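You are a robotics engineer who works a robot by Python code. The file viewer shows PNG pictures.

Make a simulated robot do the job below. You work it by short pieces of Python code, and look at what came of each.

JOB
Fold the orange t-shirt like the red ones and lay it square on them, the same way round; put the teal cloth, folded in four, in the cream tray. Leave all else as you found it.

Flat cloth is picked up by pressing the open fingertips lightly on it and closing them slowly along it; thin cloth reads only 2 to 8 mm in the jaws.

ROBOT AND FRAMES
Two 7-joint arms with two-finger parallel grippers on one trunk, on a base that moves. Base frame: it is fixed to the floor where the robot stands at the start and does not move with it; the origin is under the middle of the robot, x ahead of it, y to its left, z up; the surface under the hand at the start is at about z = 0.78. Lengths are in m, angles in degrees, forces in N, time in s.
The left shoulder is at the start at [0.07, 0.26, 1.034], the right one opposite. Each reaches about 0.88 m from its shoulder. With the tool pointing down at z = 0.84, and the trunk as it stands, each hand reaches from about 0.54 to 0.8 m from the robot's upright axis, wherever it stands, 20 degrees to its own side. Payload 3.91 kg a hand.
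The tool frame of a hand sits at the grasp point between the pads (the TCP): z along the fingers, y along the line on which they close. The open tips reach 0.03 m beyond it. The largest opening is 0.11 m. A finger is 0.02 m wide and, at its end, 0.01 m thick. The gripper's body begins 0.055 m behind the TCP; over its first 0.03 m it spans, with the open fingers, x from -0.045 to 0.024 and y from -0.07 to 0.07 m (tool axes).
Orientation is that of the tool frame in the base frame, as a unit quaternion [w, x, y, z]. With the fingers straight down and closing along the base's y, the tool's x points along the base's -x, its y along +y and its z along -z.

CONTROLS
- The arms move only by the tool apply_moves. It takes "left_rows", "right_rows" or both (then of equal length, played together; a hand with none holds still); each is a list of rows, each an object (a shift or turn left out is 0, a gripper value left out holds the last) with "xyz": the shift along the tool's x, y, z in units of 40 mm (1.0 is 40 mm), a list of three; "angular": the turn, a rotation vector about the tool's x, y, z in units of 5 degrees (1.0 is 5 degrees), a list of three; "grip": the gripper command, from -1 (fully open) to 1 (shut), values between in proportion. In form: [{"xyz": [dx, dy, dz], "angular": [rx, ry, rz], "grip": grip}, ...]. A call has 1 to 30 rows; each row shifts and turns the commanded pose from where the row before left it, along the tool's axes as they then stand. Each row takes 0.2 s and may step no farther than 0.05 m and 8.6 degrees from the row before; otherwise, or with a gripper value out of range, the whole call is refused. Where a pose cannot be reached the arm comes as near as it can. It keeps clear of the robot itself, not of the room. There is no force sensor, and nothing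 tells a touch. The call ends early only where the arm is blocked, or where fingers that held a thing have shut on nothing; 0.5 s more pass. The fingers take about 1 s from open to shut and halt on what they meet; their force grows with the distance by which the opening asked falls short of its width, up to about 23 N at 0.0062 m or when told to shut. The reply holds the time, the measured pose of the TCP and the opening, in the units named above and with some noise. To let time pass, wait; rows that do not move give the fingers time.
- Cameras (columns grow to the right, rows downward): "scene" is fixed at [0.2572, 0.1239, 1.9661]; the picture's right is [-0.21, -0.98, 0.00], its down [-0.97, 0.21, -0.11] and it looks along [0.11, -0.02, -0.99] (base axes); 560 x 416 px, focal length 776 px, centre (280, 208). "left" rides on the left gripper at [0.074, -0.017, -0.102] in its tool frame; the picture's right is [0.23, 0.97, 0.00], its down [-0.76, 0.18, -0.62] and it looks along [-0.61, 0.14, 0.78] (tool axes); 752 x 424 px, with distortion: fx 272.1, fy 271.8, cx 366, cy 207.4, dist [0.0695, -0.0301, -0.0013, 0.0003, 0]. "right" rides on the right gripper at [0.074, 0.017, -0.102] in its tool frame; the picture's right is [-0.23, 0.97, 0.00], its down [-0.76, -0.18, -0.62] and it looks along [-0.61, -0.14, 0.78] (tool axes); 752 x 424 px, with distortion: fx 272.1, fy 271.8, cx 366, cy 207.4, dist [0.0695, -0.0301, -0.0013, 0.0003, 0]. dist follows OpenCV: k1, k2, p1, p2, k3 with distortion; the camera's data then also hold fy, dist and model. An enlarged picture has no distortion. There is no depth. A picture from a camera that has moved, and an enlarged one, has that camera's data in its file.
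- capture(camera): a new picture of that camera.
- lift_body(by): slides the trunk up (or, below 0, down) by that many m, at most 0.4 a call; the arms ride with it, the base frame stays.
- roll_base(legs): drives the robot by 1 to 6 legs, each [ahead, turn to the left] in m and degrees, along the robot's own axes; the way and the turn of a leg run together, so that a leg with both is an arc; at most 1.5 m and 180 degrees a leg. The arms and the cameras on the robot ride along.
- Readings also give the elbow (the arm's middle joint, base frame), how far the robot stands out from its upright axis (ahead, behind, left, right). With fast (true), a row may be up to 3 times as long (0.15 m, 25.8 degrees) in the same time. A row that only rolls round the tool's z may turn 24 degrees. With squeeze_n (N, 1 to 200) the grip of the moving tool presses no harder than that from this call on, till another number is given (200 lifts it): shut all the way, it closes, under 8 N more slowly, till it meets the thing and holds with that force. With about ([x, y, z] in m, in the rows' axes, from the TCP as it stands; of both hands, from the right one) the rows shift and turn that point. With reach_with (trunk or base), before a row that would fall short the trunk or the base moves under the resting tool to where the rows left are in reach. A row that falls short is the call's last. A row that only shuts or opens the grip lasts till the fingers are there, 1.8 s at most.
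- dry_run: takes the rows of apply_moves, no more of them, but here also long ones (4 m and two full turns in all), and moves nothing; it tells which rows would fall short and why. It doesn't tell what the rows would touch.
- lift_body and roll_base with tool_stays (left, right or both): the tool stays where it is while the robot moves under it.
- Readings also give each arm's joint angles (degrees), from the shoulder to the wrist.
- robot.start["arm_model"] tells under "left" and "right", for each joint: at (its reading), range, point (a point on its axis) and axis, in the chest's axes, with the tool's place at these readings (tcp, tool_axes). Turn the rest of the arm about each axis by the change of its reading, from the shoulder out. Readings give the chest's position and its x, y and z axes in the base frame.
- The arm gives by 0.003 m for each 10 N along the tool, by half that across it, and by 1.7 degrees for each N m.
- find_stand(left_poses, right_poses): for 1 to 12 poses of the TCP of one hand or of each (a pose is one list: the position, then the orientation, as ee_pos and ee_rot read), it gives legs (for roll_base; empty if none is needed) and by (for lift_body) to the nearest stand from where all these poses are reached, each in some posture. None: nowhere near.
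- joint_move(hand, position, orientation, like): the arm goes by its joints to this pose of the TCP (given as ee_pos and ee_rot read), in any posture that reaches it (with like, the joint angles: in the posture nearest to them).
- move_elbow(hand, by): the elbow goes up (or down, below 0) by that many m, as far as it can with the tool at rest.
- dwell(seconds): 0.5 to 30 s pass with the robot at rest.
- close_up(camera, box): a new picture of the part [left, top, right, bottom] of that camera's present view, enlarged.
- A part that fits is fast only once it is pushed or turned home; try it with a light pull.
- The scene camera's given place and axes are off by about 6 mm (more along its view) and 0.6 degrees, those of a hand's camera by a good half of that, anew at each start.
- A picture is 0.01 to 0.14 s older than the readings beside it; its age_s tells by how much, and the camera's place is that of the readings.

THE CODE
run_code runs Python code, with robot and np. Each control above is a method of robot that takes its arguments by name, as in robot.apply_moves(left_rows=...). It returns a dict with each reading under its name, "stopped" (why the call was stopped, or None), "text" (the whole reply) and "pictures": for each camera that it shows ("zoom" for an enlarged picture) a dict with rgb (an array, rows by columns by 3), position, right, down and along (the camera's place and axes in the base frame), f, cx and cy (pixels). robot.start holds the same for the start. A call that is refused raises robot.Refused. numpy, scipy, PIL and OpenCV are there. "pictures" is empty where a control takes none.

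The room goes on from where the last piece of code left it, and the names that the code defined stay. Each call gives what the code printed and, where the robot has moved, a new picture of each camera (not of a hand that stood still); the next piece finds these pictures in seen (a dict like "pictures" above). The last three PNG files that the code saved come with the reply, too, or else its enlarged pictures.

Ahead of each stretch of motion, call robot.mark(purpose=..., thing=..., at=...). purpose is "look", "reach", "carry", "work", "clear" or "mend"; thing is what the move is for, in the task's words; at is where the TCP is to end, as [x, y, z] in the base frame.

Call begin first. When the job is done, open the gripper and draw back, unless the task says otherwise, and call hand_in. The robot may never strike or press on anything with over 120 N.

Request:
begin()

```text
The code runs in /workdir/runs/start0.
t: 0.0
left_ee_pos: [0.5247, 0.3823, 1.0218]
left_ee_rot: [0.0, 0.0, 1.0, 0.0]
left_gripper_width: 0.11
left_joint angles: [143.9, 33.1, -139.8, 89.5, -77.5, 42.8, 131.4]
left_elbow: [0.282, 0.45, 1.285]
right_ee_pos: [0.4558, -0.0265, 0.9999]
right_ee_rot: [0.0, 0.001, 1.0, -0.001]
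right_gripper_width: 0.11
right_joint angles: [150.1, -3.8, -133.9, 102.7, -29.4, 49.4, -160.0]
right_elbow: [0.276, -0.213, 1.349]
trunk travel left (down, up): [-0.544, 0.396]
robot x, y, heading: [0.0003, 0.0005, 0.0]
stands out: [0.58, 0.28, 0.53, 0.32]
chest position: [0.0002, 0.0002, 1.0338]
chest axes: [[1.0, 0.0, -0.0002], [0.0, 1.0, -0.0002], [0.0002, 0.0002, 1.0]]
at 0 s; pictures: scene, right, left
```

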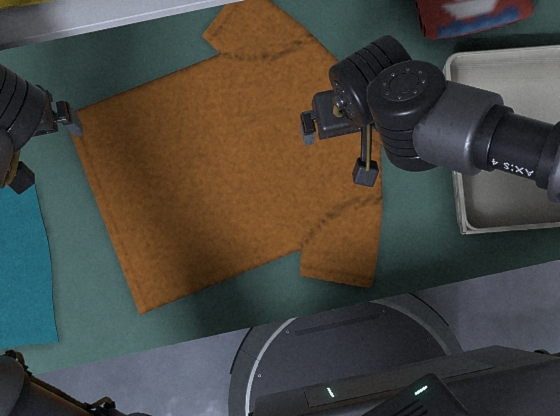

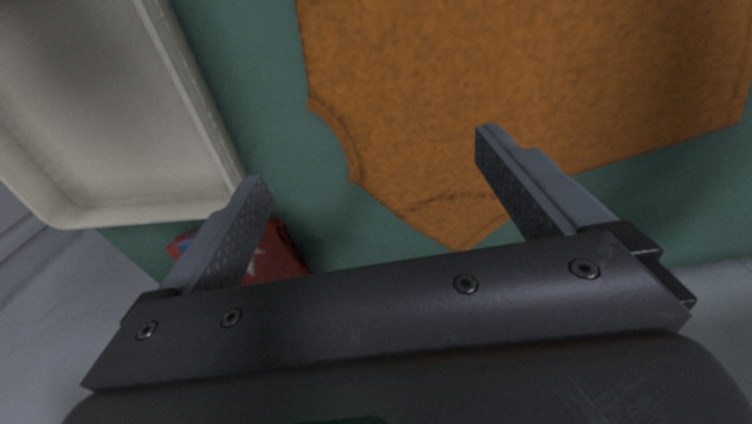

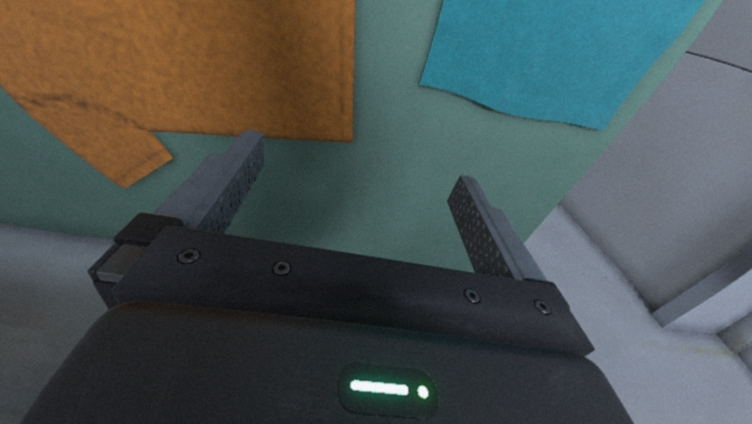

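```python
import pprint
S=robot.start
print(S.keys())
for k,v in S.items():
    if k not in('pictures','text'): print(k, v)
for c,p in S['pictures'].items():
    print(c,{k:v for k,v in p.items() if k!='rgb'})
from PIL import Image
def save(p,name,scale=1):
    im=Image.fromarray(p['rgb'] if isinstance(p,dict) else p)
    if scale!=1: im=im.resize((int(im.width*scale),int(im.height*scale)),Image.LANCZOS)
    im.save(name)
z=robot.close_up(camera='scene',box=[0,0,560,416]);save(z['pictures']['zoom'],'a.png'); print(z['pictures']['zoom']['rgb'].shape, z['text'])
z=robot.close_up(camera='scene',box=[380,0,560,130]);save(z['pictures']['zoom'],'b.png')
z=robot.close_up(camera='right',box=[120,150,400,330]);save(z['pictures']['zoom'],'c.png')
```

```text
dict_keys(['stopped', 'text', 't', 'left_ee_pos', 'left_ee_rot', 'left_gripper_width', 'left_joint angles', 'left_elbow', 'right_ee_pos', 'right_ee_rot', 'right_gripper_width', 'right_joint angles', 'right_elbow', 'trunk travel left (down, up)', 'robot x, y, heading', 'stands out', 'chest position', 'chest axes', 'pictures', 'arm_model'])
stopped None
t 0.0
left_ee_pos [0.5247, 0.3823, 1.0218]
left_ee_rot [0.0, 0.0, 1.0, 0.0]
left_gripper_width 0.11
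left_joint angles [143.9, 33.1, -139.8, 89.5, -77.5, 42.8, 131.4]
left_elbow [0.282, 0.45, 1.285]
right_ee_pos [0.4558, -0.0265, 0.9999]
right_ee_rot [0.0, 0.001, 1.0, -0.001]
right_gripper_width 0.11
right_joint angles [150.1, -3.8, -133.9, 102.7, -29.4, 49.4, -160.0]
right_elbow [0.276, -0.213, 1.349]
trunk travel left (down, up) [-0.544, 0.396]
robot x, y, heading [0.0003, 0.0005, 0.0]
stands out [0.58, 0.28, 0.53, 0.32]
chest position [0.0002, 0.0002, 1.0338]
chest axes [[1.0, 0.0, -0.0002], [0.0, 1.0, -0.0002], [0.0002, 0.0002, 1.0]]
arm_model {'left': {'at': [143.91, 33.08, -139.82, 89.48, -77.51, 42.77, 131.43], 'range': [[-66.0, 170.0], [-23.0, 147.0], [-147.0, 147.0], [2.0, 144.0], [-84.0, 84.0], [-115.0, 115.0], [-172.0, 172.0]], 'point': [[0.0698, 0.1876, 0.0001], [0.0698, 0.26, 0.0001], [0.1259, 0.3219, 0.077], [0.2821, 0.4497, 0.2513], [0.4897, 0.3425, 0.2354], [0.5245, 0.382, 0.1784], [0.5244, 0.382, 0.1234]], 'axis': [[0.0, -1.0, -0.0002], [-0.8082, -0.0001, 0.5889], [-0.4935, -0.5457, -0.6773], [0.2759, 0.6403, -0.7169], [-0.4859, -0.5506, -0.6787], [-0.75, 0.6615, 0.0004], [0.0005, 0.0001, 1.0]], 'slides': [False, False, False, False, False, False, False], 'tcp': [0.5244, 0.3819, -0.0116], 'tool_axes': [[-1.0, -0.0003, 0.0005], [-0.0003, 1.0, -0.0001], [-0.0005, -0.0001, -1.0]]}, 'right': {'at': [150.08, -3.83, -133.92, 102.71, -29.42, 49.38, -159.97], 'range': [[-66.0, 170.0], [-23.0, 147.0], [-147.0, 147.0], [2.0, 144.0], [-84.0, 84.0], [-115.0, 115.0], [-172.0, 172.0]], 'point': [[0.0698, -0.188, 0.0001], [0.0698, -0.2603, 0.0], [0.1263, -0.2527, 0.0982], [0.276, -0.2128, 0.3153], [0.4003, -0.0466, 0.2069], [0.4556, -0.0266, 0.1564], [0.4556, -0.0267, 0.1014]], 'axis': [[0.0, -1.0, -0.0002], [0.8668, 0.0001, -0.4987], [0.4976, 0.0667, 0.8648], [-0.6474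, 0.6921, 0.3191], [0.6124, 0.2232, 0.7584], [-0.3411, 0.94, -0.0013], [-0.0005, -0.0015, -1.0]], 'slides': [False, False, False, False, False, False, False], 'tcp': [0.4555, -0.0269, -0.0336], 'tool_axes': [[-1.0, 0.0016, 0.0005], [0.0016, 1.0, -0.0015], [-0.0005, -0.0015, -1.0]]}}
scene {'position': array([0.2572, 0.1239, 1.9661]), 'right': array([-0.2084, -0.978 ,  0.    ]), 'down': array([-0.9717,  0.2071, -0.1139]), 'along': array([ 0.1114, -0.0237, -0.9935]), 'f': 776.3, 'cx': 280.0, 'cy': 208.0, 'age_s': 0.043}
right {'position': array([ 0.3823, -0.0092,  1.1016]), 'right': array([ 0.2277,  0.9737, -0.0016]), 'down': array([ 0.7616, -0.1771,  0.6235]), 'along': array([ 0.6068, -0.1432, -0.7818]), 'f': 272.1, 'cx': 366.0, 'cy': 207.4, 'fy': 271.8, 'dist': array([ 0.0695, -0.0301, -0.0013,  0.0003,  0.    ]), 'model': 'radial', 'age_s': 0.051}
left {'position': array([0.451 , 0.3656, 1.1239]), 'right': array([-0.2283,  0.9736,  0.    ]), 'down': array([0.7616, 0.1786, 0.623 ]), 'along': array([ 0.6066,  0.1423, -0.7822]), 'f': 272.1, 'cx': 366.0, 'cy': 207.4, 'fy': 271.8, 'dist': array([ 0.0695, -0.0301, -0.0013,  0.0003,  0.    ]), 'model': 'radial', 'age_s': 0.047}
(416, 560, 3) 1.00 times; it has an f, cx and cy of its own
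at 0 s; pictures: a.png, b.png, c.png
```

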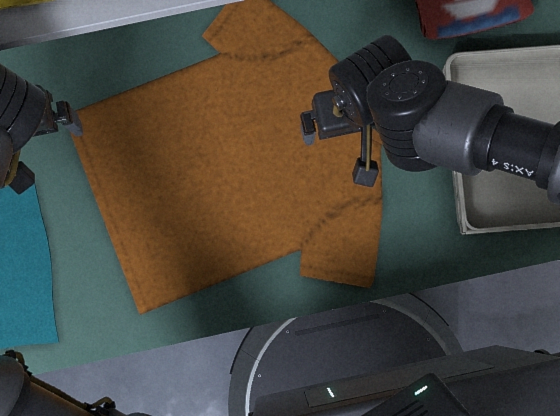

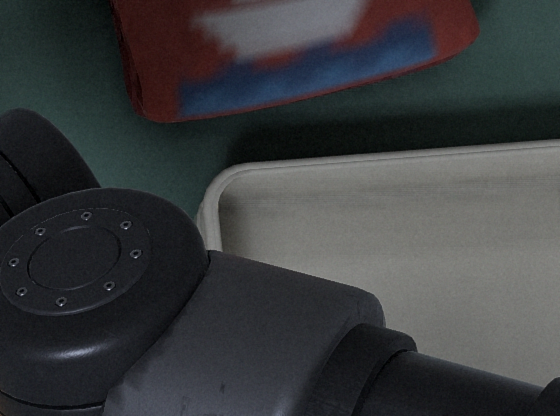

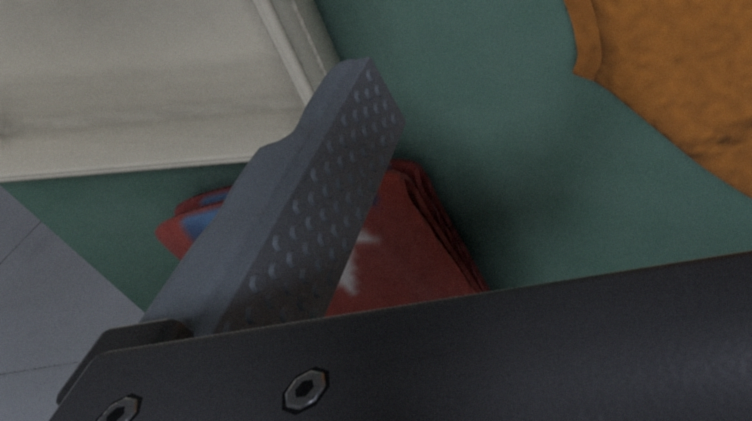

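```python
import cv2
from scipy.spatial.transform import Rotation as Rot
ZT=0.78
def proj(p,P):
    P=np.asarray(P,float); d=P-np.array(p['position'])
    X=d@np.array(p['right']);Y=d@np.array(p['down']);Z=d@np.array(p['along'])
    Z=np.where(Z<1e-3,np.nan,Z)
    x=X/Z;y=Y/Z
    if p.get('dist') is not None:
        k1,k2,p1,p2,k3=p['dist'];r2=x*x+y*y
        bad=r2>3.2
        rad=1+k1*r2+k2*r2**2+k3*r2**3
        xd=x*rad+2*p1*x*y+p2*(r2+2*x*x);yd=y*rad+p1*(r2+2*y*y)+2*p2*x*y
        x=np.where(bad,np.nan,xd);y=np.where(bad,np.nan,yd)
    return np.stack([p['cx']+p['f']*x,p['cy']+p.get('fy',p['f'])*y],-1)
def ray(p,uv):
    u,v=uv
    x=(u-p['cx'])/p['f'];y=(v-p['cy'])/p.get('fy',p['f'])
    if p.get('dist') is not None:
        k1,k2,p1,p2,k3=p['dist'];xd,yd=x,y
        for i in range(40):
            r2=x*x+y*y;rad=1+k1*r2+k2*r2**2+k3*r2**3
            x=(xd-2*p1*x*y-p2*(r2+2*x*x))/rad;y=(yd-p1*(r2+2*y*y)-2*p2*x*y)/rad
    d=np.array(p['along'])+x*np.array(p['right'])+y*np.array(p['down'])
    return d/np.linalg.norm(d)
def hit(p,uv,z=None):
    z=ZT if z is None else z
    d=ray(p,uv);o=np.array(p['position'])
    return o+d*(z-o[2])/d[2]
def tri(obs):
    A=np.zeros((3,3));b=np.zeros(3)
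    for p,uv in obs:
        d=ray(p,uv);M=np.eye(3)-np.outer(d,d);A+=M;b+=M@np.array(p['position'])
    X=np.linalg.solve(A,b)
    return X,[float(np.linalg.norm(np.cross(X-np.array(p['position']),ray(p,uv)))) for p,uv in obs]
def ortho(p,xr=(0.1,0.95),yr=(-0.6,0.85),res=0.0012,z=None,grid=0.1,gain=1.0):
    z=ZT if z is None else z
    xs=np.arange(xr[1],xr[0],-res);ys=np.arange(yr[1],yr[0],-res)
    X,Y=np.meshgrid(xs,ys,indexing='ij')
    uv=proj(p,np.stack([X,Y,np.full_like(X,z)],-1))
    uv=np.nan_to_num(uv,nan=-10).astype(np.float32)
    im=cv2.remap(np.ascontiguousarray(p['rgb']),uv[...,0],uv[...,1],cv2.INTER_CUBIC)
    im=np.clip(im.astype(float)*gain,0,255).astype(np.uint8)
    if grid:
        ov=im.copy()
        for x in np.arange(np.ceil(xr[0]/grid)*grid,xr[1],grid):
            r=int(round((xr[1]-x)/res));cv2.line(ov,(0,r),(im.shape[1],r),(255,255,255),1)
        for y in np.arange(np.ceil(yr[0]/grid)*grid,yr[1],grid):
            c=int(round((yr[1]-y)/res));cv2.line(ov,(c,0),(c,im.shape[0]),(255,255,255),1)
        im=cv2.addWeighted(im,0.75,ov,0.25,0)
        for x in np.arange(np.ceil(xr[0]/grid)*grid,xr[1],grid):
            r=int(round((xr[1]-x)/res));cv2.putText(im,'%.2f'%x,(2,r-2),0,0.4,(255,255,0),1)
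        for y in np.arange(np.ceil(yr[0]/grid)*grid,yr[1],grid):
            c=int(round((yr[1]-y)/res));cv2.putText(im,'%.2f'%y,(c+2,12),0,0.4,(255,255,0),1)
    return im
P0=S['pictures']
for c in P0: save(ortho(P0[c],gain=1.3),f'o_{c}.png')
```

```text
at 0 s; pictures: o_scene.png, o_right.png, o_left.png
```

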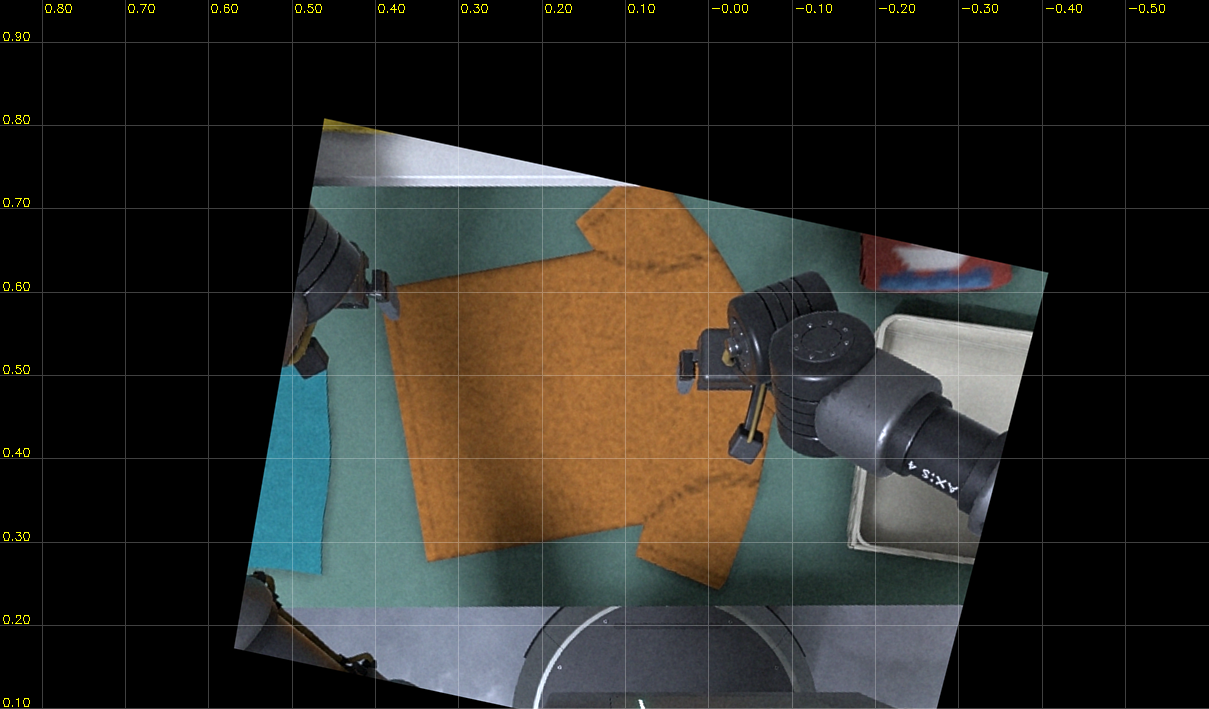

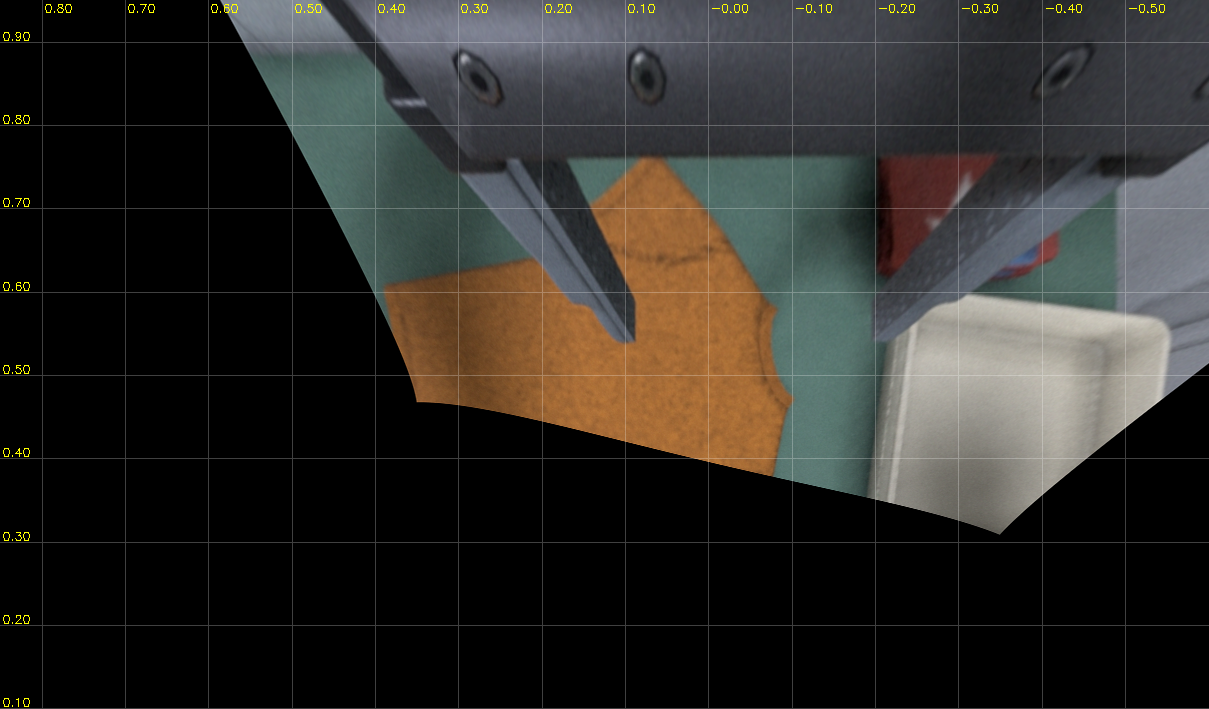

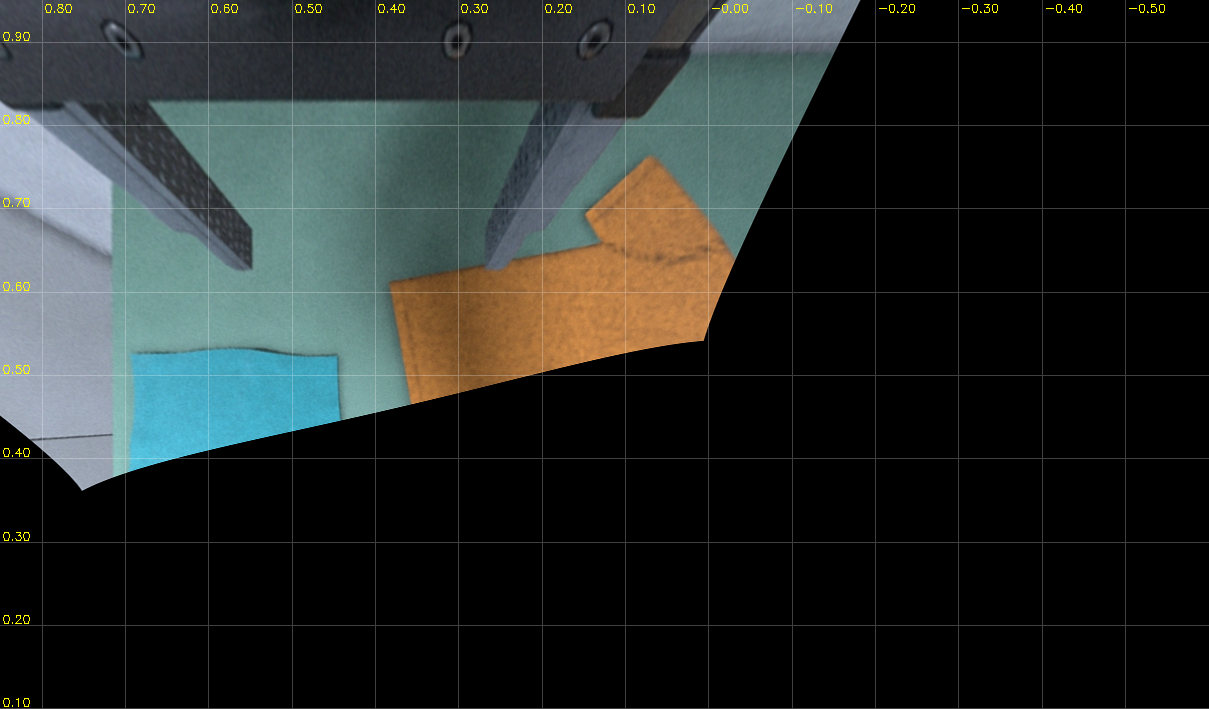

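```python
def zoom(cam,box,name=None,gain=1.0,scale=1,gamma=1.0):
    z=robot.close_up(camera=cam,box=box)['pictures']['zoom']
    if name:
        im=np.clip(255*(z['rgb']/255.)**gamma*gain,0,255).astype(np.uint8); save(im,name,scale)
    return z
zoom('scene',[0,0,240,130],'a.png',scale=1.6,gamma=0.8)
a=np.clip(255*(P0['left']['rgb']/255.)**0.6,0,255).astype(np.uint8);save(a,'b.png',1.6)
a=np.clip(255*(P0['right']['rgb']/255.)**0.6,0,255).astype(np.uint8);save(a,'c.png',1.6)
```

```text
at 0 s; pictures: a.png, b.png, c.png
```

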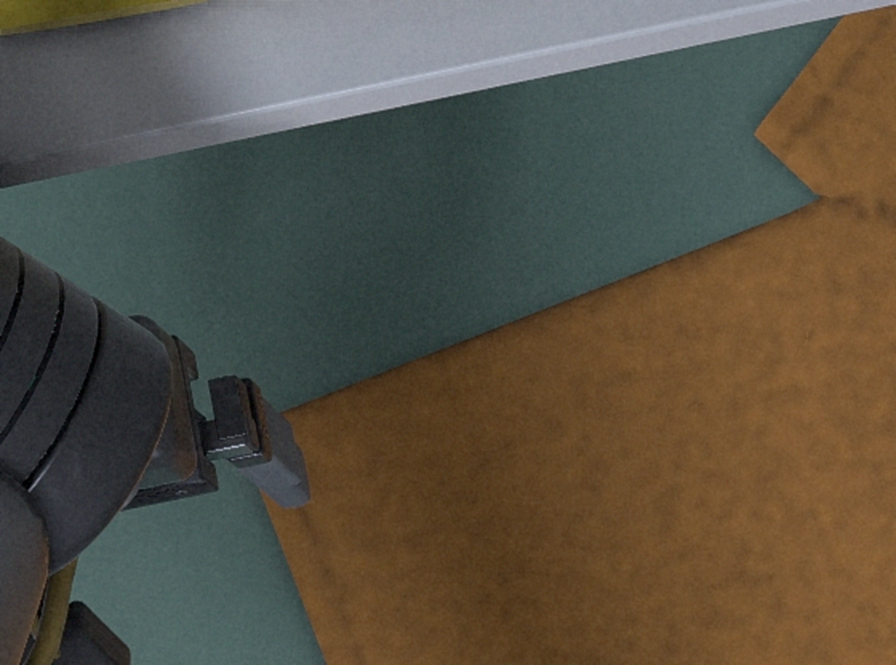

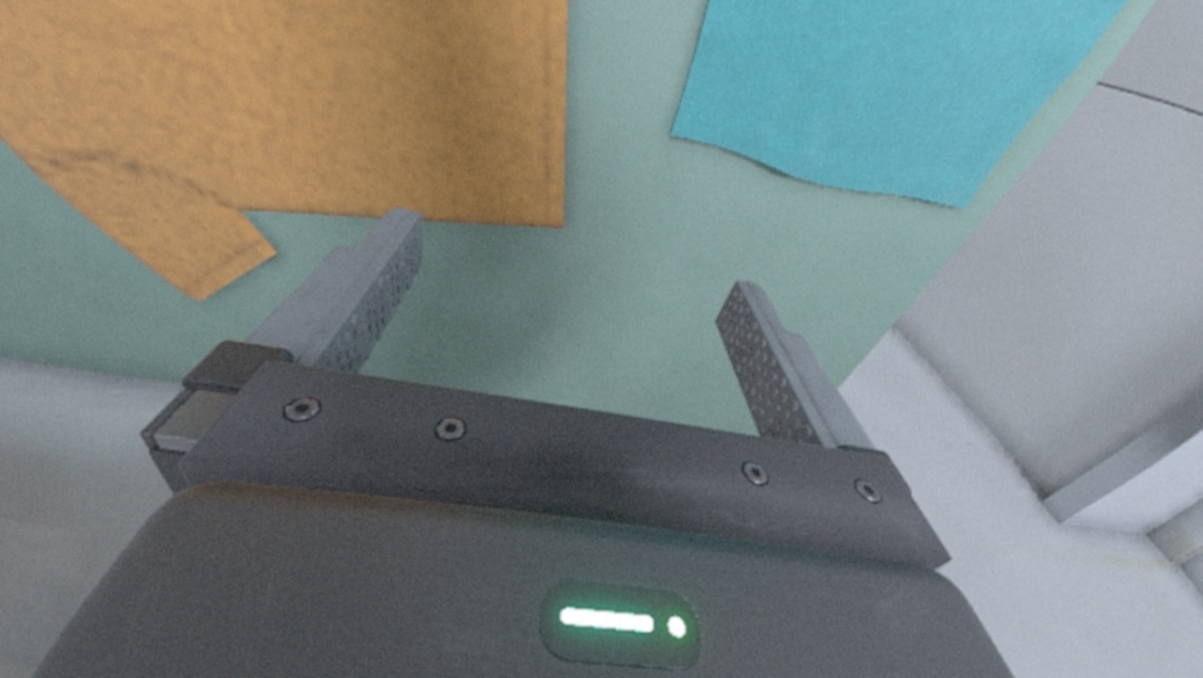

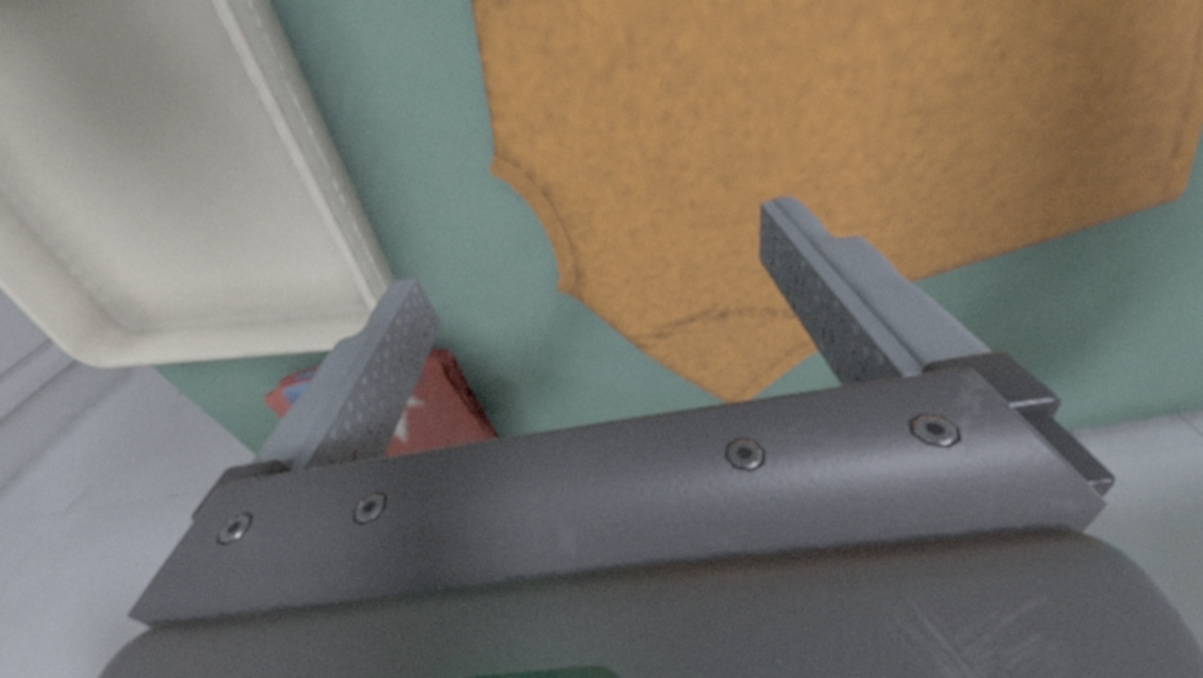

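```python
from scipy.spatial.transform import Slerp
from scipy.optimize import least_squares
AM=S['arm_model']
def fk(h,q,chest=np.array([0,0,1.0338]),full=False):
    m=AM[h];R=np.eye(3);t=np.zeros(3);pts=[]
    for i in range(7):
        a=np.array(m['axis'][i]);a=a/np.linalg.norm(a);p=np.array(m['point'][i])
        pts.append(R@p+t+chest)
        Ri=Rot.from_rotvec(a*np.radians(q[i]-m['at'][i])).as_matrix()
        t=t+R@(p-Ri@p);R=R@Ri
    P=R@np.array(m['tcp'])+t+chest;O=R@np.array(m['tool_axes']).T
    return (P,O,pts) if full else (P,O)
def q2R(q): return Rot.from_quat([q[1],q[2],q[3],q[0]])
def R2q(R):
    q=R.as_quat();return [float(q[3]),float(q[0]),float(q[1]),float(q[2])]
RD=q2R([0,0,1,0])
def ori(yaw=0,pitch=0,roll=0):
    # yaw about world z; pitch>0: fingers lean toward the hand's forward (+x at yaw 0); roll>0: fingers lean to +y at yaw 0
    return Rot.from_euler('z',yaw,degrees=True)*Rot.from_euler('y',-pitch,degrees=True)*Rot.from_euler('x',roll,degrees=True)*RD
st=dict(S)
def upd(r):
    for k,v in r.items():
        if k not in('pictures',): st[k]=v
    return r
def pose(h): return np.array(st[h+'_ee_pos']),q2R(st[h+'_ee_rot'])
def rows_from(p0,R0,traj):
    rows=[];p=np.array(p0,float);R=R0
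    for (pp,RR,g) in traj:
        d=R.inv().apply(np.array(pp)-p);w=(R.inv()*RR).as_rotvec(degrees=True)
        r={'xyz':[float(x) for x in d/0.04],'angular':[float(x) for x in w/5]}
        if g is not None:r['grip']=float(g)
        rows.append(r);p=np.array(pp,float);R=RR
    return rows
def lin(p0,R0,p1,R1,n=None,step=0.045,astep=8,g=None):
    p0=np.array(p0,float);p1=np.array(p1,float)
    if n is None:n=int(max(1,np.ceil(np.linalg.norm(p1-p0)/step),np.ceil(np.degrees((R0.inv()*R1).magnitude())/astep)))
    sl=Slerp([0,1],Rot.concatenate([R0,R1]))
    return [(p0+(p1-p0)*(i+1)/n,sl((i+1)/n),g) for i in range(n)]
def show(r):
    print(r.get('stopped'),'| t',r.get('t'))
    for h in('left','right'):
        print(h,r[h+'_ee_pos'],r[h+'_ee_rot'],'w',r[h+'_gripper_width'],'q',r[h+'_joint angles'],'elb',r[h+'_elbow'])
    print('base',r['robot x, y, heading'],'chest',r['chest position'])
for h in('left','right'):
    P,O,pts=fk(h,st[h+'_joint angles'],full=True);print(P,np.round(pts,3))
p,R=pose('right')
for tgt,o in [([0.47,-0.2,1.02],ori(0,20)),([0.5,-0.2,1.02],ori(0,55)),([0.3,0.0,0.81],ori(0,0)),([0.35,-0.02,0.81],ori(0,0)),([0.7,0.05,0.81],ori(0,0))]:
    print(tgt,robot.dry_run(right_rows=rows_from(p,R,lin(p,R,tgt,o)))['text'])
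p,R=pose('left')
for tgt,o in [([0.3,0.33,0.81],ori(0,0)),([0.6,0.38,0.81],ori(0,0)),([0.3,0.68,0.81],ori(0,0))]:
    print(tgt,robot.dry_run(left_rows=rows_from(p,R,lin(p,R,tgt,o)))['text'])
```

```text
[0.52429073 0.3817457  1.02209136] [[0.07  0.188 1.034]
 [0.07  0.26  1.034]
 [0.126 0.322 1.111]
 [0.282 0.45  1.285]
 [0.49  0.343 1.269]
 [0.524 0.382 1.212]
 [0.524 0.382 1.157]]
[ 0.4554676  -0.02679049  1.00051487] [[ 0.07  -0.188  1.034]
 [ 0.07  -0.26   1.034]
 [ 0.126 -0.253  1.132]
 [ 0.276 -0.213  1.349]
 [ 0.4   -0.047  1.241]
 [ 0.456 -0.027  1.191]
 [ 0.456 -0.027  1.136]]
[0.47, -0.2, 1.02] right hand would fall short: row 4 (row 4: joint 3, 7 at its end (1 is at the shoulder); short by 0.012 m and 1.0 degrees; the last pose is in reach with the trunk moved by 0.05 m; with reach_with the robot looks for a place from which the rows are in reach)
[0.5, -0.2, 1.02] every row is in reach
[0.3, 0.0, 0.81] every row is in reach
[0.35, -0.02, 0.81] every row is in reach
[0.7, 0.05, 0.81] right hand would fall short: row 5, 6, 7, 8 (row 5: joint 3, 7 at its end (1 is at the shoulder); short by 0.009 m and 0.0 degrees; no clear posture reaches the last pose from here; it does with the base 0.1 m ahead and 0.0 to the left; it does with the tool turned by [21.0, -21.0, 0.0] degrees about the base axes; with reach_with the robot looks for a place from which the rows are in reach)
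[0.3, 0.33, 0.81] left hand would fall short: row 6, 7 (row 6: joint 3, 4, 7 at its end (1 is at the shoulder); short by 0.021 m and 0.0 degrees; the last pose is in reach with the trunk moved by 0.15 m; with reach_with the robot looks for a place from which the rows are in reach)
[0.6, 0.38, 0.81] every row is in reach
[0.3, 0.68, 0.81] left hand would fall short: row 5, 6, 7, 8, 9, 10 (row 5: joint 3, 5 at its end (1 is at the shoulder); short by 0.017 m and 0.0 degrees; another posture of the arm reaches the last pose; with reach_with the robot looks for a place from which the rows are in reach)
at 0 s; pictures: scene
```

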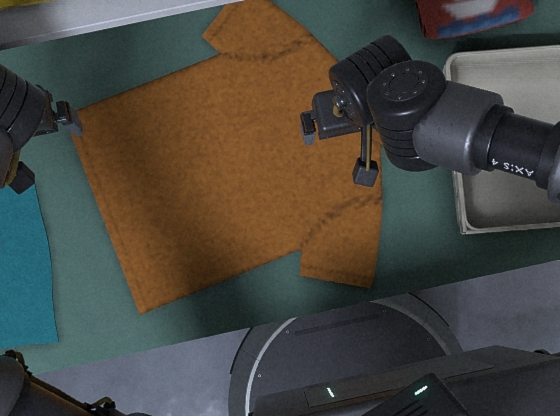

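```python
import time
def _rm(a,th):
    K=np.array([[0,-a[2],a[1]],[a[2],0,-a[0]],[-a[1],a[0],0]]);return np.eye(3)+np.sin(th)*K+(1-np.cos(th))*K@K
MD={h:dict(ax=[np.array(a)/np.linalg.norm(a) for a in AM[h]['axis']],pt=np.array(AM[h]['point']),at=np.array(AM[h]['at']),rng=np.array(AM[h]['range']),tcp=np.array(AM[h]['tcp']),O=np.array(AM[h]['tool_axes']).T) for h in AM}
def fkj(h,q):
    m=MD[h];R=np.eye(3);t=np.zeros(3);pts=[];axs=[]
    for i in range(7):
        pts.append(R@m['pt'][i]+t);axs.append(R@m['ax'][i])
        Ri=_rm(m['ax'][i],np.radians(q[i]-m['at'][i]));t=t+R@(m['pt'][i]-Ri@m['pt'][i]);R=R@Ri
    P=R@m['tcp']+t;pts=np.array(pts);axs=np.array(axs)
    J=np.vstack([np.cross(axs,P-pts).T,axs.T])
    return P,R@m['O'],J,pts
def ik(h,P,R,q0,it=60,null=0.3):
    # P,R in chest frame
    m=MD[h];lo,hi=m['rng'].T;q=np.clip(np.array(q0,float),lo,hi);Rm=R.as_matrix();mid=(lo+hi)/2;half=(hi-lo)/2
    for k in range(it):
        p,O,J,pts=fkj(h,q)
        e=np.r_[P-p,0.3*Rot.from_matrix(Rm@O.T).as_rotvec()];J=J.copy();J[3:]*=0.3
        if np.linalg.norm(e)<3e-4 and (k>it//2 or null==0):break
        free=np.ones(7)
        for _ in range(2):
            Jf=J*free;Ji=Jf.T@np.linalg.inv(Jf@Jf.T+1e-4*np.eye(6));dq=Ji@e
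            if k<it*0.7:
                s=(q-mid)/half;dq+=(np.diag(free)-Ji@Jf)@(-null*s**5)
            bad=((q<=lo+1e-6)&(dq<0))|((q>=hi-1e-6)&(dq>0))
            if not bad.any():break
            free[bad]=0
        dq*=min(1,0.4/max(1e-9,np.abs(dq).max()))
        q=np.clip(q+np.degrees(dq),lo,hi)
    p,O,J,pts=fkj(h,q);err=np.linalg.norm(np.r_[P-p,0.3*Rot.from_matrix(Rm@O.T).as_rotvec()])
    return q,err,min((q-lo).min(),(hi-q).min()),pts
t0=time.time()
seeds=[[100,40,-100,80,-40,40,100],[40,30,-50,80,0,-50,0],[60,60,-90,90,60,-50,0],[60,60,-90,90,-60,60,0]]
for cz in (1.03,1.15,1.27,1.38):
    print('chest',cz)
    for x in (0.8,0.7,0.6,0.5,0.4,0.3,0.2):
        line=''
        for y in (0.7,0.55,0.4,0.25,0.1,-0.05,-0.2):
            best=-1
            for s in seeds:
                q,e,mg,pts=ik('left',np.array([x,y,0.81-cz]),ori(0),s,it=30)
                if e<0.002:best=max(best,mg)
            line+='%4d'%best if best>=0 else '   .'
        print(x,line)
print(time.time()-t0)
```

```text
chest 1.03
0.8    .   .   .   .   .   .   .
0.7    .   .   .  10   0   .   .
0.6   14   4   7   9   8   3   .
0.5    0   2   7   7   .   .   .
0.4   27   0   4   .   .   .   .
0.3   25  18   .   .   .   .   .
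0.2   26   7   .   .   .   .   .
chest 1.15
0.8    .   .   .   .   .   .   .
0.7    .   .  20  10  11   .   .
0.6    .  11  11  11   8   0   .
0.5   12  11  11  11   0   0   .
0.4    9   9  10   .   .   .   .
0.3   14  10   4   .   .   .   .
0.2   38  14   .   .   .   .   .
chest 1.27
0.8    .   .   .   .   .   .   .
0.7    .   .   .  21   .   .   .
0.6    .  25  17  14  13   3   .
0.5   19  21  18  14   9   5   .
0.4   26  24  19  10   0   4   .
0.3   35  32  20   0   .   0   .
0.2   51  27   9   3   0   .   1
chest 1.38
0.8    .   .   .   .   .   .   .
0.7    .   .   .   .   .   .   .
0.6    .   .  35  26  17   .   .
0.5    .  31  27  23  16   6   .
0.4   21  36  30  20  20  10   .
0.3   48  46  36  20  19  17   .
0.2   58  45  29  25  21  19   0
5.1967551708221436
at 0 s; pictures: none, as the robot has not moved
```

```python
p,R=pose('right')
tgt=[0.50,-0.19,1.0];o=ori(0,35)
rows=rows_from(p,R,lin(p,R,tgt,o,n=6))
d=robot.dry_run(right_rows=rows)['text'];print(d)
if 'every row' in d:
    robot.mark(purpose='look',thing='red t-shirts and the shelf over them',at=tgt)
    r=upd(robot.apply_moves(right_rows=rows));show(r)
```

```text
every row is in reach
None | t 2.5
left [0.5249, 0.3823, 1.0216] [-0.001, 0.0, 1.0, 0.0] w 0.11 q [143.9, 33.0, -139.9, 89.4, -77.5, 42.8, 131.3] elb [0.282, 0.45, 1.284]
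right [0.5002, -0.1908, 0.9996] [0.3, 0.002, 0.954, -0.001] w 0.11 q [145.8, 24.4, -123.0, 130.1, -59.9, 0.1, -169.8] elb [0.284, -0.393, 1.318]
base [0.0003, 0.0005, 0.0] chest [0.0002, -0.0, 1.0332]
at 3 s; pictures: scene, right
```

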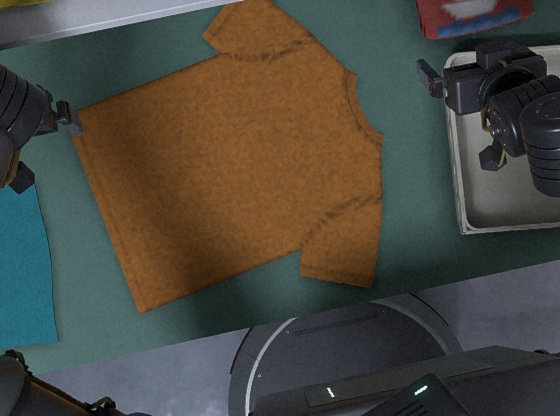

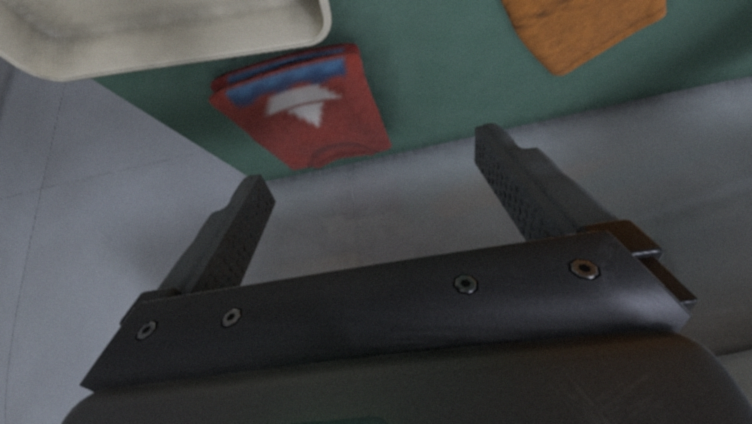

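```python
P1=dict(seen)
zr=zoom('right',[190,30,410,180],None,gamma=0.7)
a=np.clip(255*(zr['rgb']/255.)**0.65,0,255).astype(np.uint8);save(a[::-1,::-1].copy(),'a.png',1.5)
save(ortho(zr,xr=(0.52,0.92),yr=(-0.48,-0.08),res=0.0005,z=0.815,grid=0.05,gain=1.6),'b.png')
zs=zoom('right',[600,260,752,424],'c.png',gamma=0.6)
```

```text
at 3 s; pictures: a.png, b.png, c.png
```

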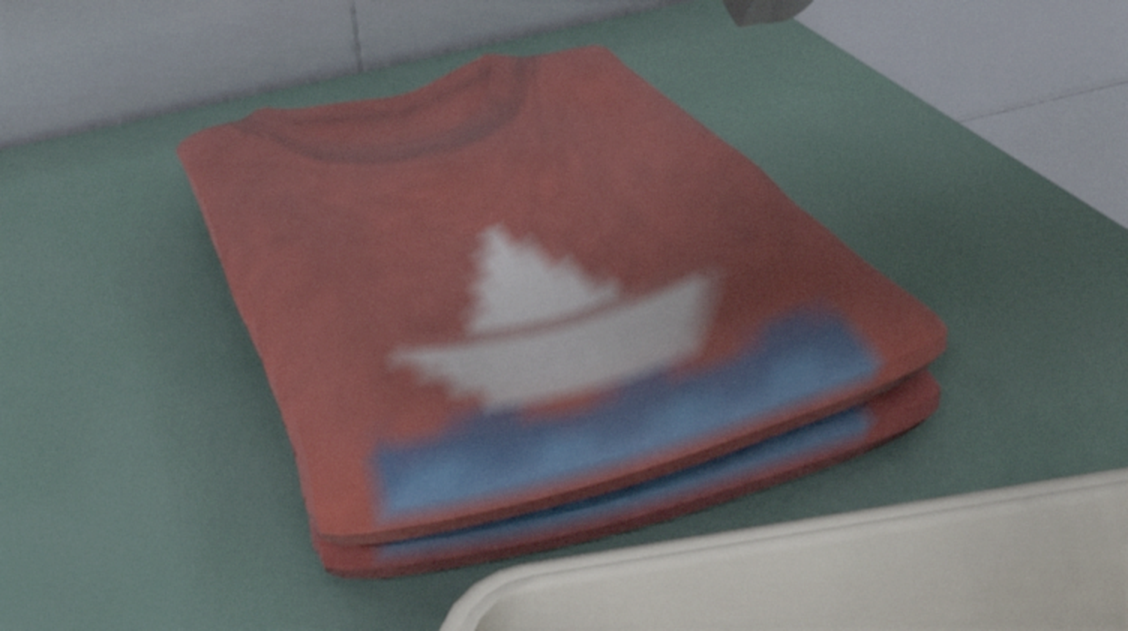

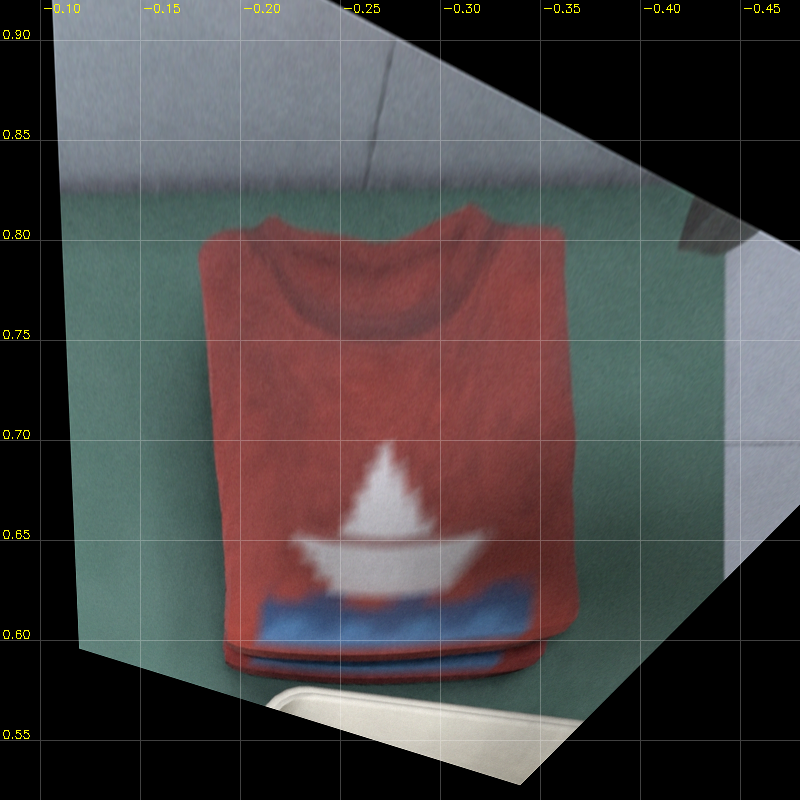

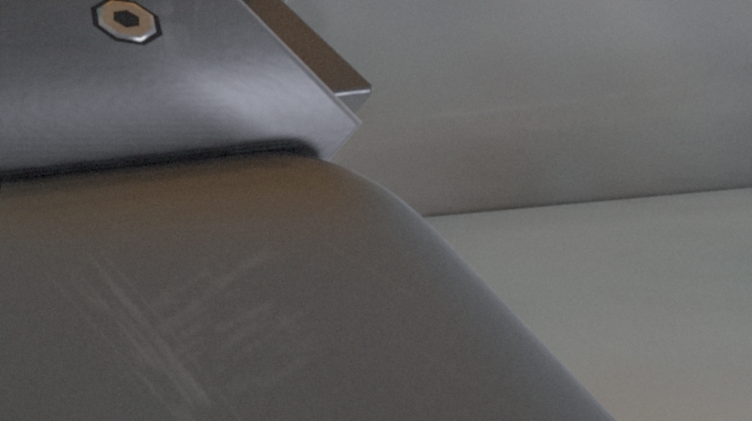

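```python
def hitx(p,uv,x):
    d=ray(p,uv);o=np.array(p['position']);return o+d*(x-o[0])/d[0]
for uv in [(425,216),(750,187)]: print('shelf/wall',hitx(zs,uv,0.89))
print('wall/table',hit(P1['right'],(450,140)),hit(P1['right'],(300,173)),hit(P1['right'],(700,84)))
zsc=zoom('scene',[400,0,560,119],'a.png',gamma=0.6,scale=1.6)
zc=zoom('scene',[40,0,460,312],'b.png',gamma=0.8,scale=2)
zsl=zoom('right',[480,0,700,124],'c.png',gamma=0.7)
```

```text
shelf/wall [0.89       0.20495501 1.18529923]
shelf/wall [0.89       0.36839081 1.18486437]
wall/table [ 0.88398275 -0.06789072  0.78      ] [ 0.8900285  -0.38290375  0.78      ] [0.87695647 0.33810029 0.78      ]
at 3 s; pictures: a.png, b.png, c.png
```

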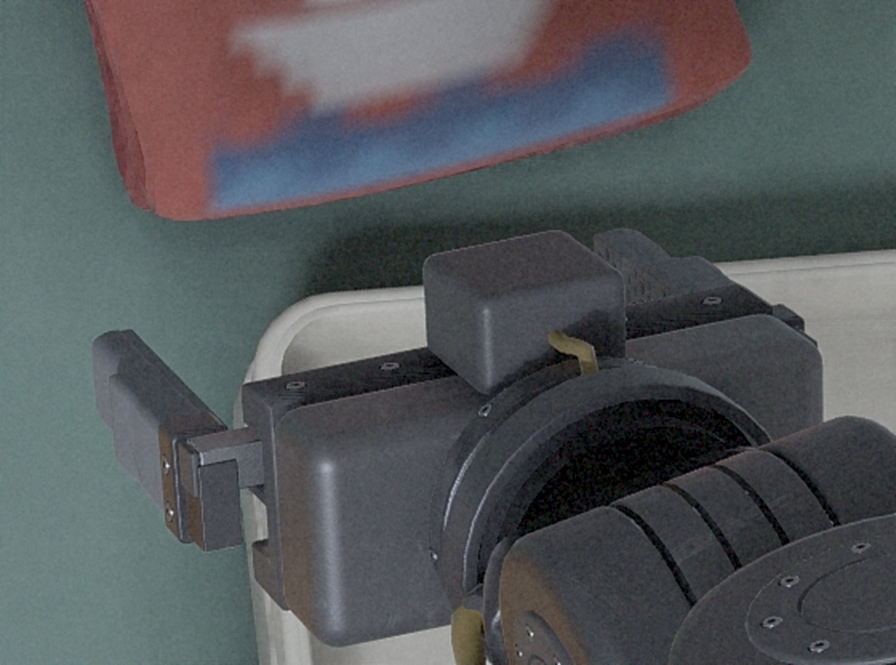

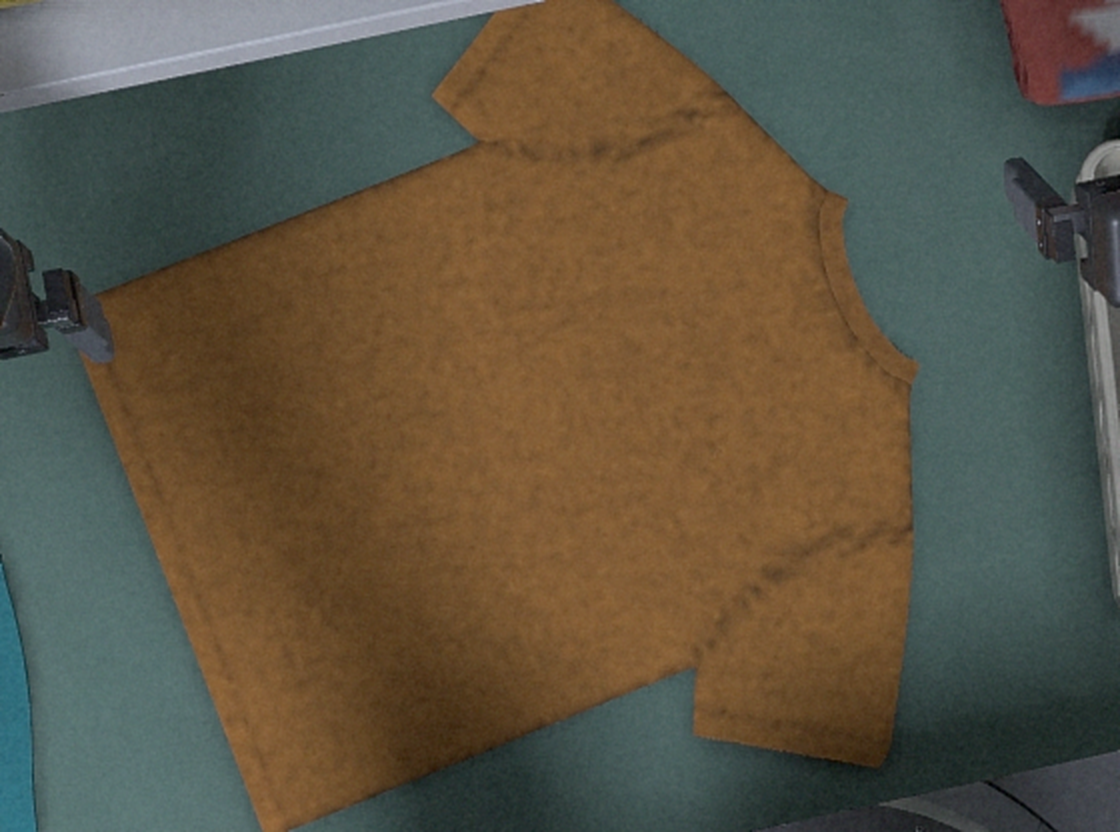

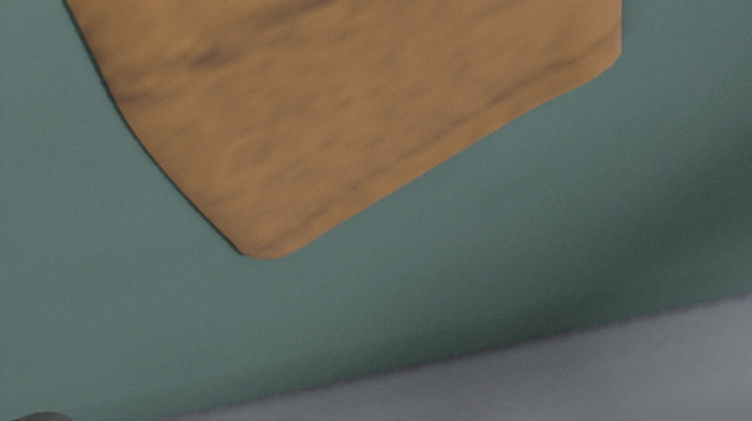

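```python
K=lambda u,v:(u/2,v/2)
kp={'Hn':(266,840),'An':(696,663),'Sn1':(694,733),'Sn2':(886,770),'shn':(913,528),'Cn':(918,367),'Cf':(847,200),'shf':(728,93),'Sf1':(432,96),'Af':(480,143),'side':(105,293)}
for k,v in kp.items(): print(k,hit(zc,K(*v),0.783).round(4))
print('Hn',hit(P1['scene'],(140.5,314),0.783).round(4))
print('left cam Hf',hit(P0['left'],(353,141.5),0.783).round(4),'Sf1',hit(P0['left'],(173,159),0.783).round(4),'Sf2',hit(P0['left'],(126,188),0.783).round(4),'Af',hit(P0['left'],(150,131),0.783).round(4))
print('right cam Sf2',hit(P0['right'],(459,254),0.783).round(4),'Cf',hit(P0['right'],(348,182),0.783).round(4),'Cn',hit(P0['right'],(306,106),0.783).round(4),'Hf',hit(P0['right'],(741,123),0.783).round(4))
print('tri Sf2',tri([(P0['left'],(126,188)),(P0['right'],(459,254)),(P1['right'],(557,76))]))
print('tri Hf',tri([(P0['left'],(353,141.5)),(P0['right'],(741,123))]))
print('tri Sf1',tri([(P0['left'],(173,159)),(zc,K(432,96))]))
# stack: blue band's lower-left corner, boat's left tip
def zrpix(u,v): return (751-u/1.5,zr['rgb'].shape[0]-1-v/1.5)
for nm,a,b in [('blueL',(380,522),(212,210)),('blueR',(882,366),(674,97)),('boatL',(386,359),(230,45))]:
    print(nm,tri([(zr,zrpix(*a)),(zsc,(b[0]/1.6,b[1]/1.6))]))
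zoom('left',[400,40,620,164],'a.png',gamma=0.8,scale=1.5)
zoom('scene',[320,60,413,160],'b.png',gamma=0.7,scale=2)
zoom('left',[280,60,405,160],'c.png',gamma=0.8,scale=1.5)
```

```text
Hn [0.2749 0.3367 0.783 ]
An [0.3222 0.0774 0.783 ]
Sn1 [0.2834 0.0869 0.783 ]
Sn2 [ 0.2402 -0.0154  0.783 ]
shn [ 0.3722 -0.0614  0.783 ]
Cn [ 0.4635 -0.0853  0.783 ]
Cf [ 0.5694 -0.0668  0.783 ]
shf [ 0.6473 -0.0123  0.783 ]
Sf1 [0.6819 0.159  0.783 ]
Af [0.648 0.137 0.783]
side [0.6053 0.3691 0.783 ]
Hn [0.2762 0.3353 0.783 ]
left cam Hf [0.6096 0.3849 0.783 ] Sf1 [0.6934 0.1508 0.783 ] Sf2 [0.7608 0.0761 0.783 ] Af [0.6573 0.1311 0.783 ]
right cam Sf2 [0.7655 0.0645 0.783 ] Cf [ 0.5798 -0.0817  0.783 ] Cn [ 0.4695 -0.1006  0.783 ] Hf [0.6066 0.3905 0.783 ]
tri Sf2 (array([0.76859564, 0.06849369, 0.77713594]), [0.0022610262098477995, 0.003978892703720964, 0.002186272119489649])
tri Hf (array([0.60532834, 0.3849422 , 0.78788627]), [0.0018059914663279882, 0.0018059914663281606])
tri Sf1 (array([0.67916631, 0.15985006, 0.79860843]), [0.002973150165906085, 0.0029731501659062847])
blueL (array([ 0.5945667 , -0.201252  ,  0.81523176]), [0.006714121440947986, 0.0067141214409479595])
blueR (array([ 0.59036808, -0.32551906,  0.83112883]), [0.006232812357222599, 0.006232812357222739])
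boatL (array([ 0.63509647, -0.21446938,  0.82576451]), [0.00718861794478958, 0.007188617944789484])
at 3 s; pictures: a.png, b.png, c.png
```

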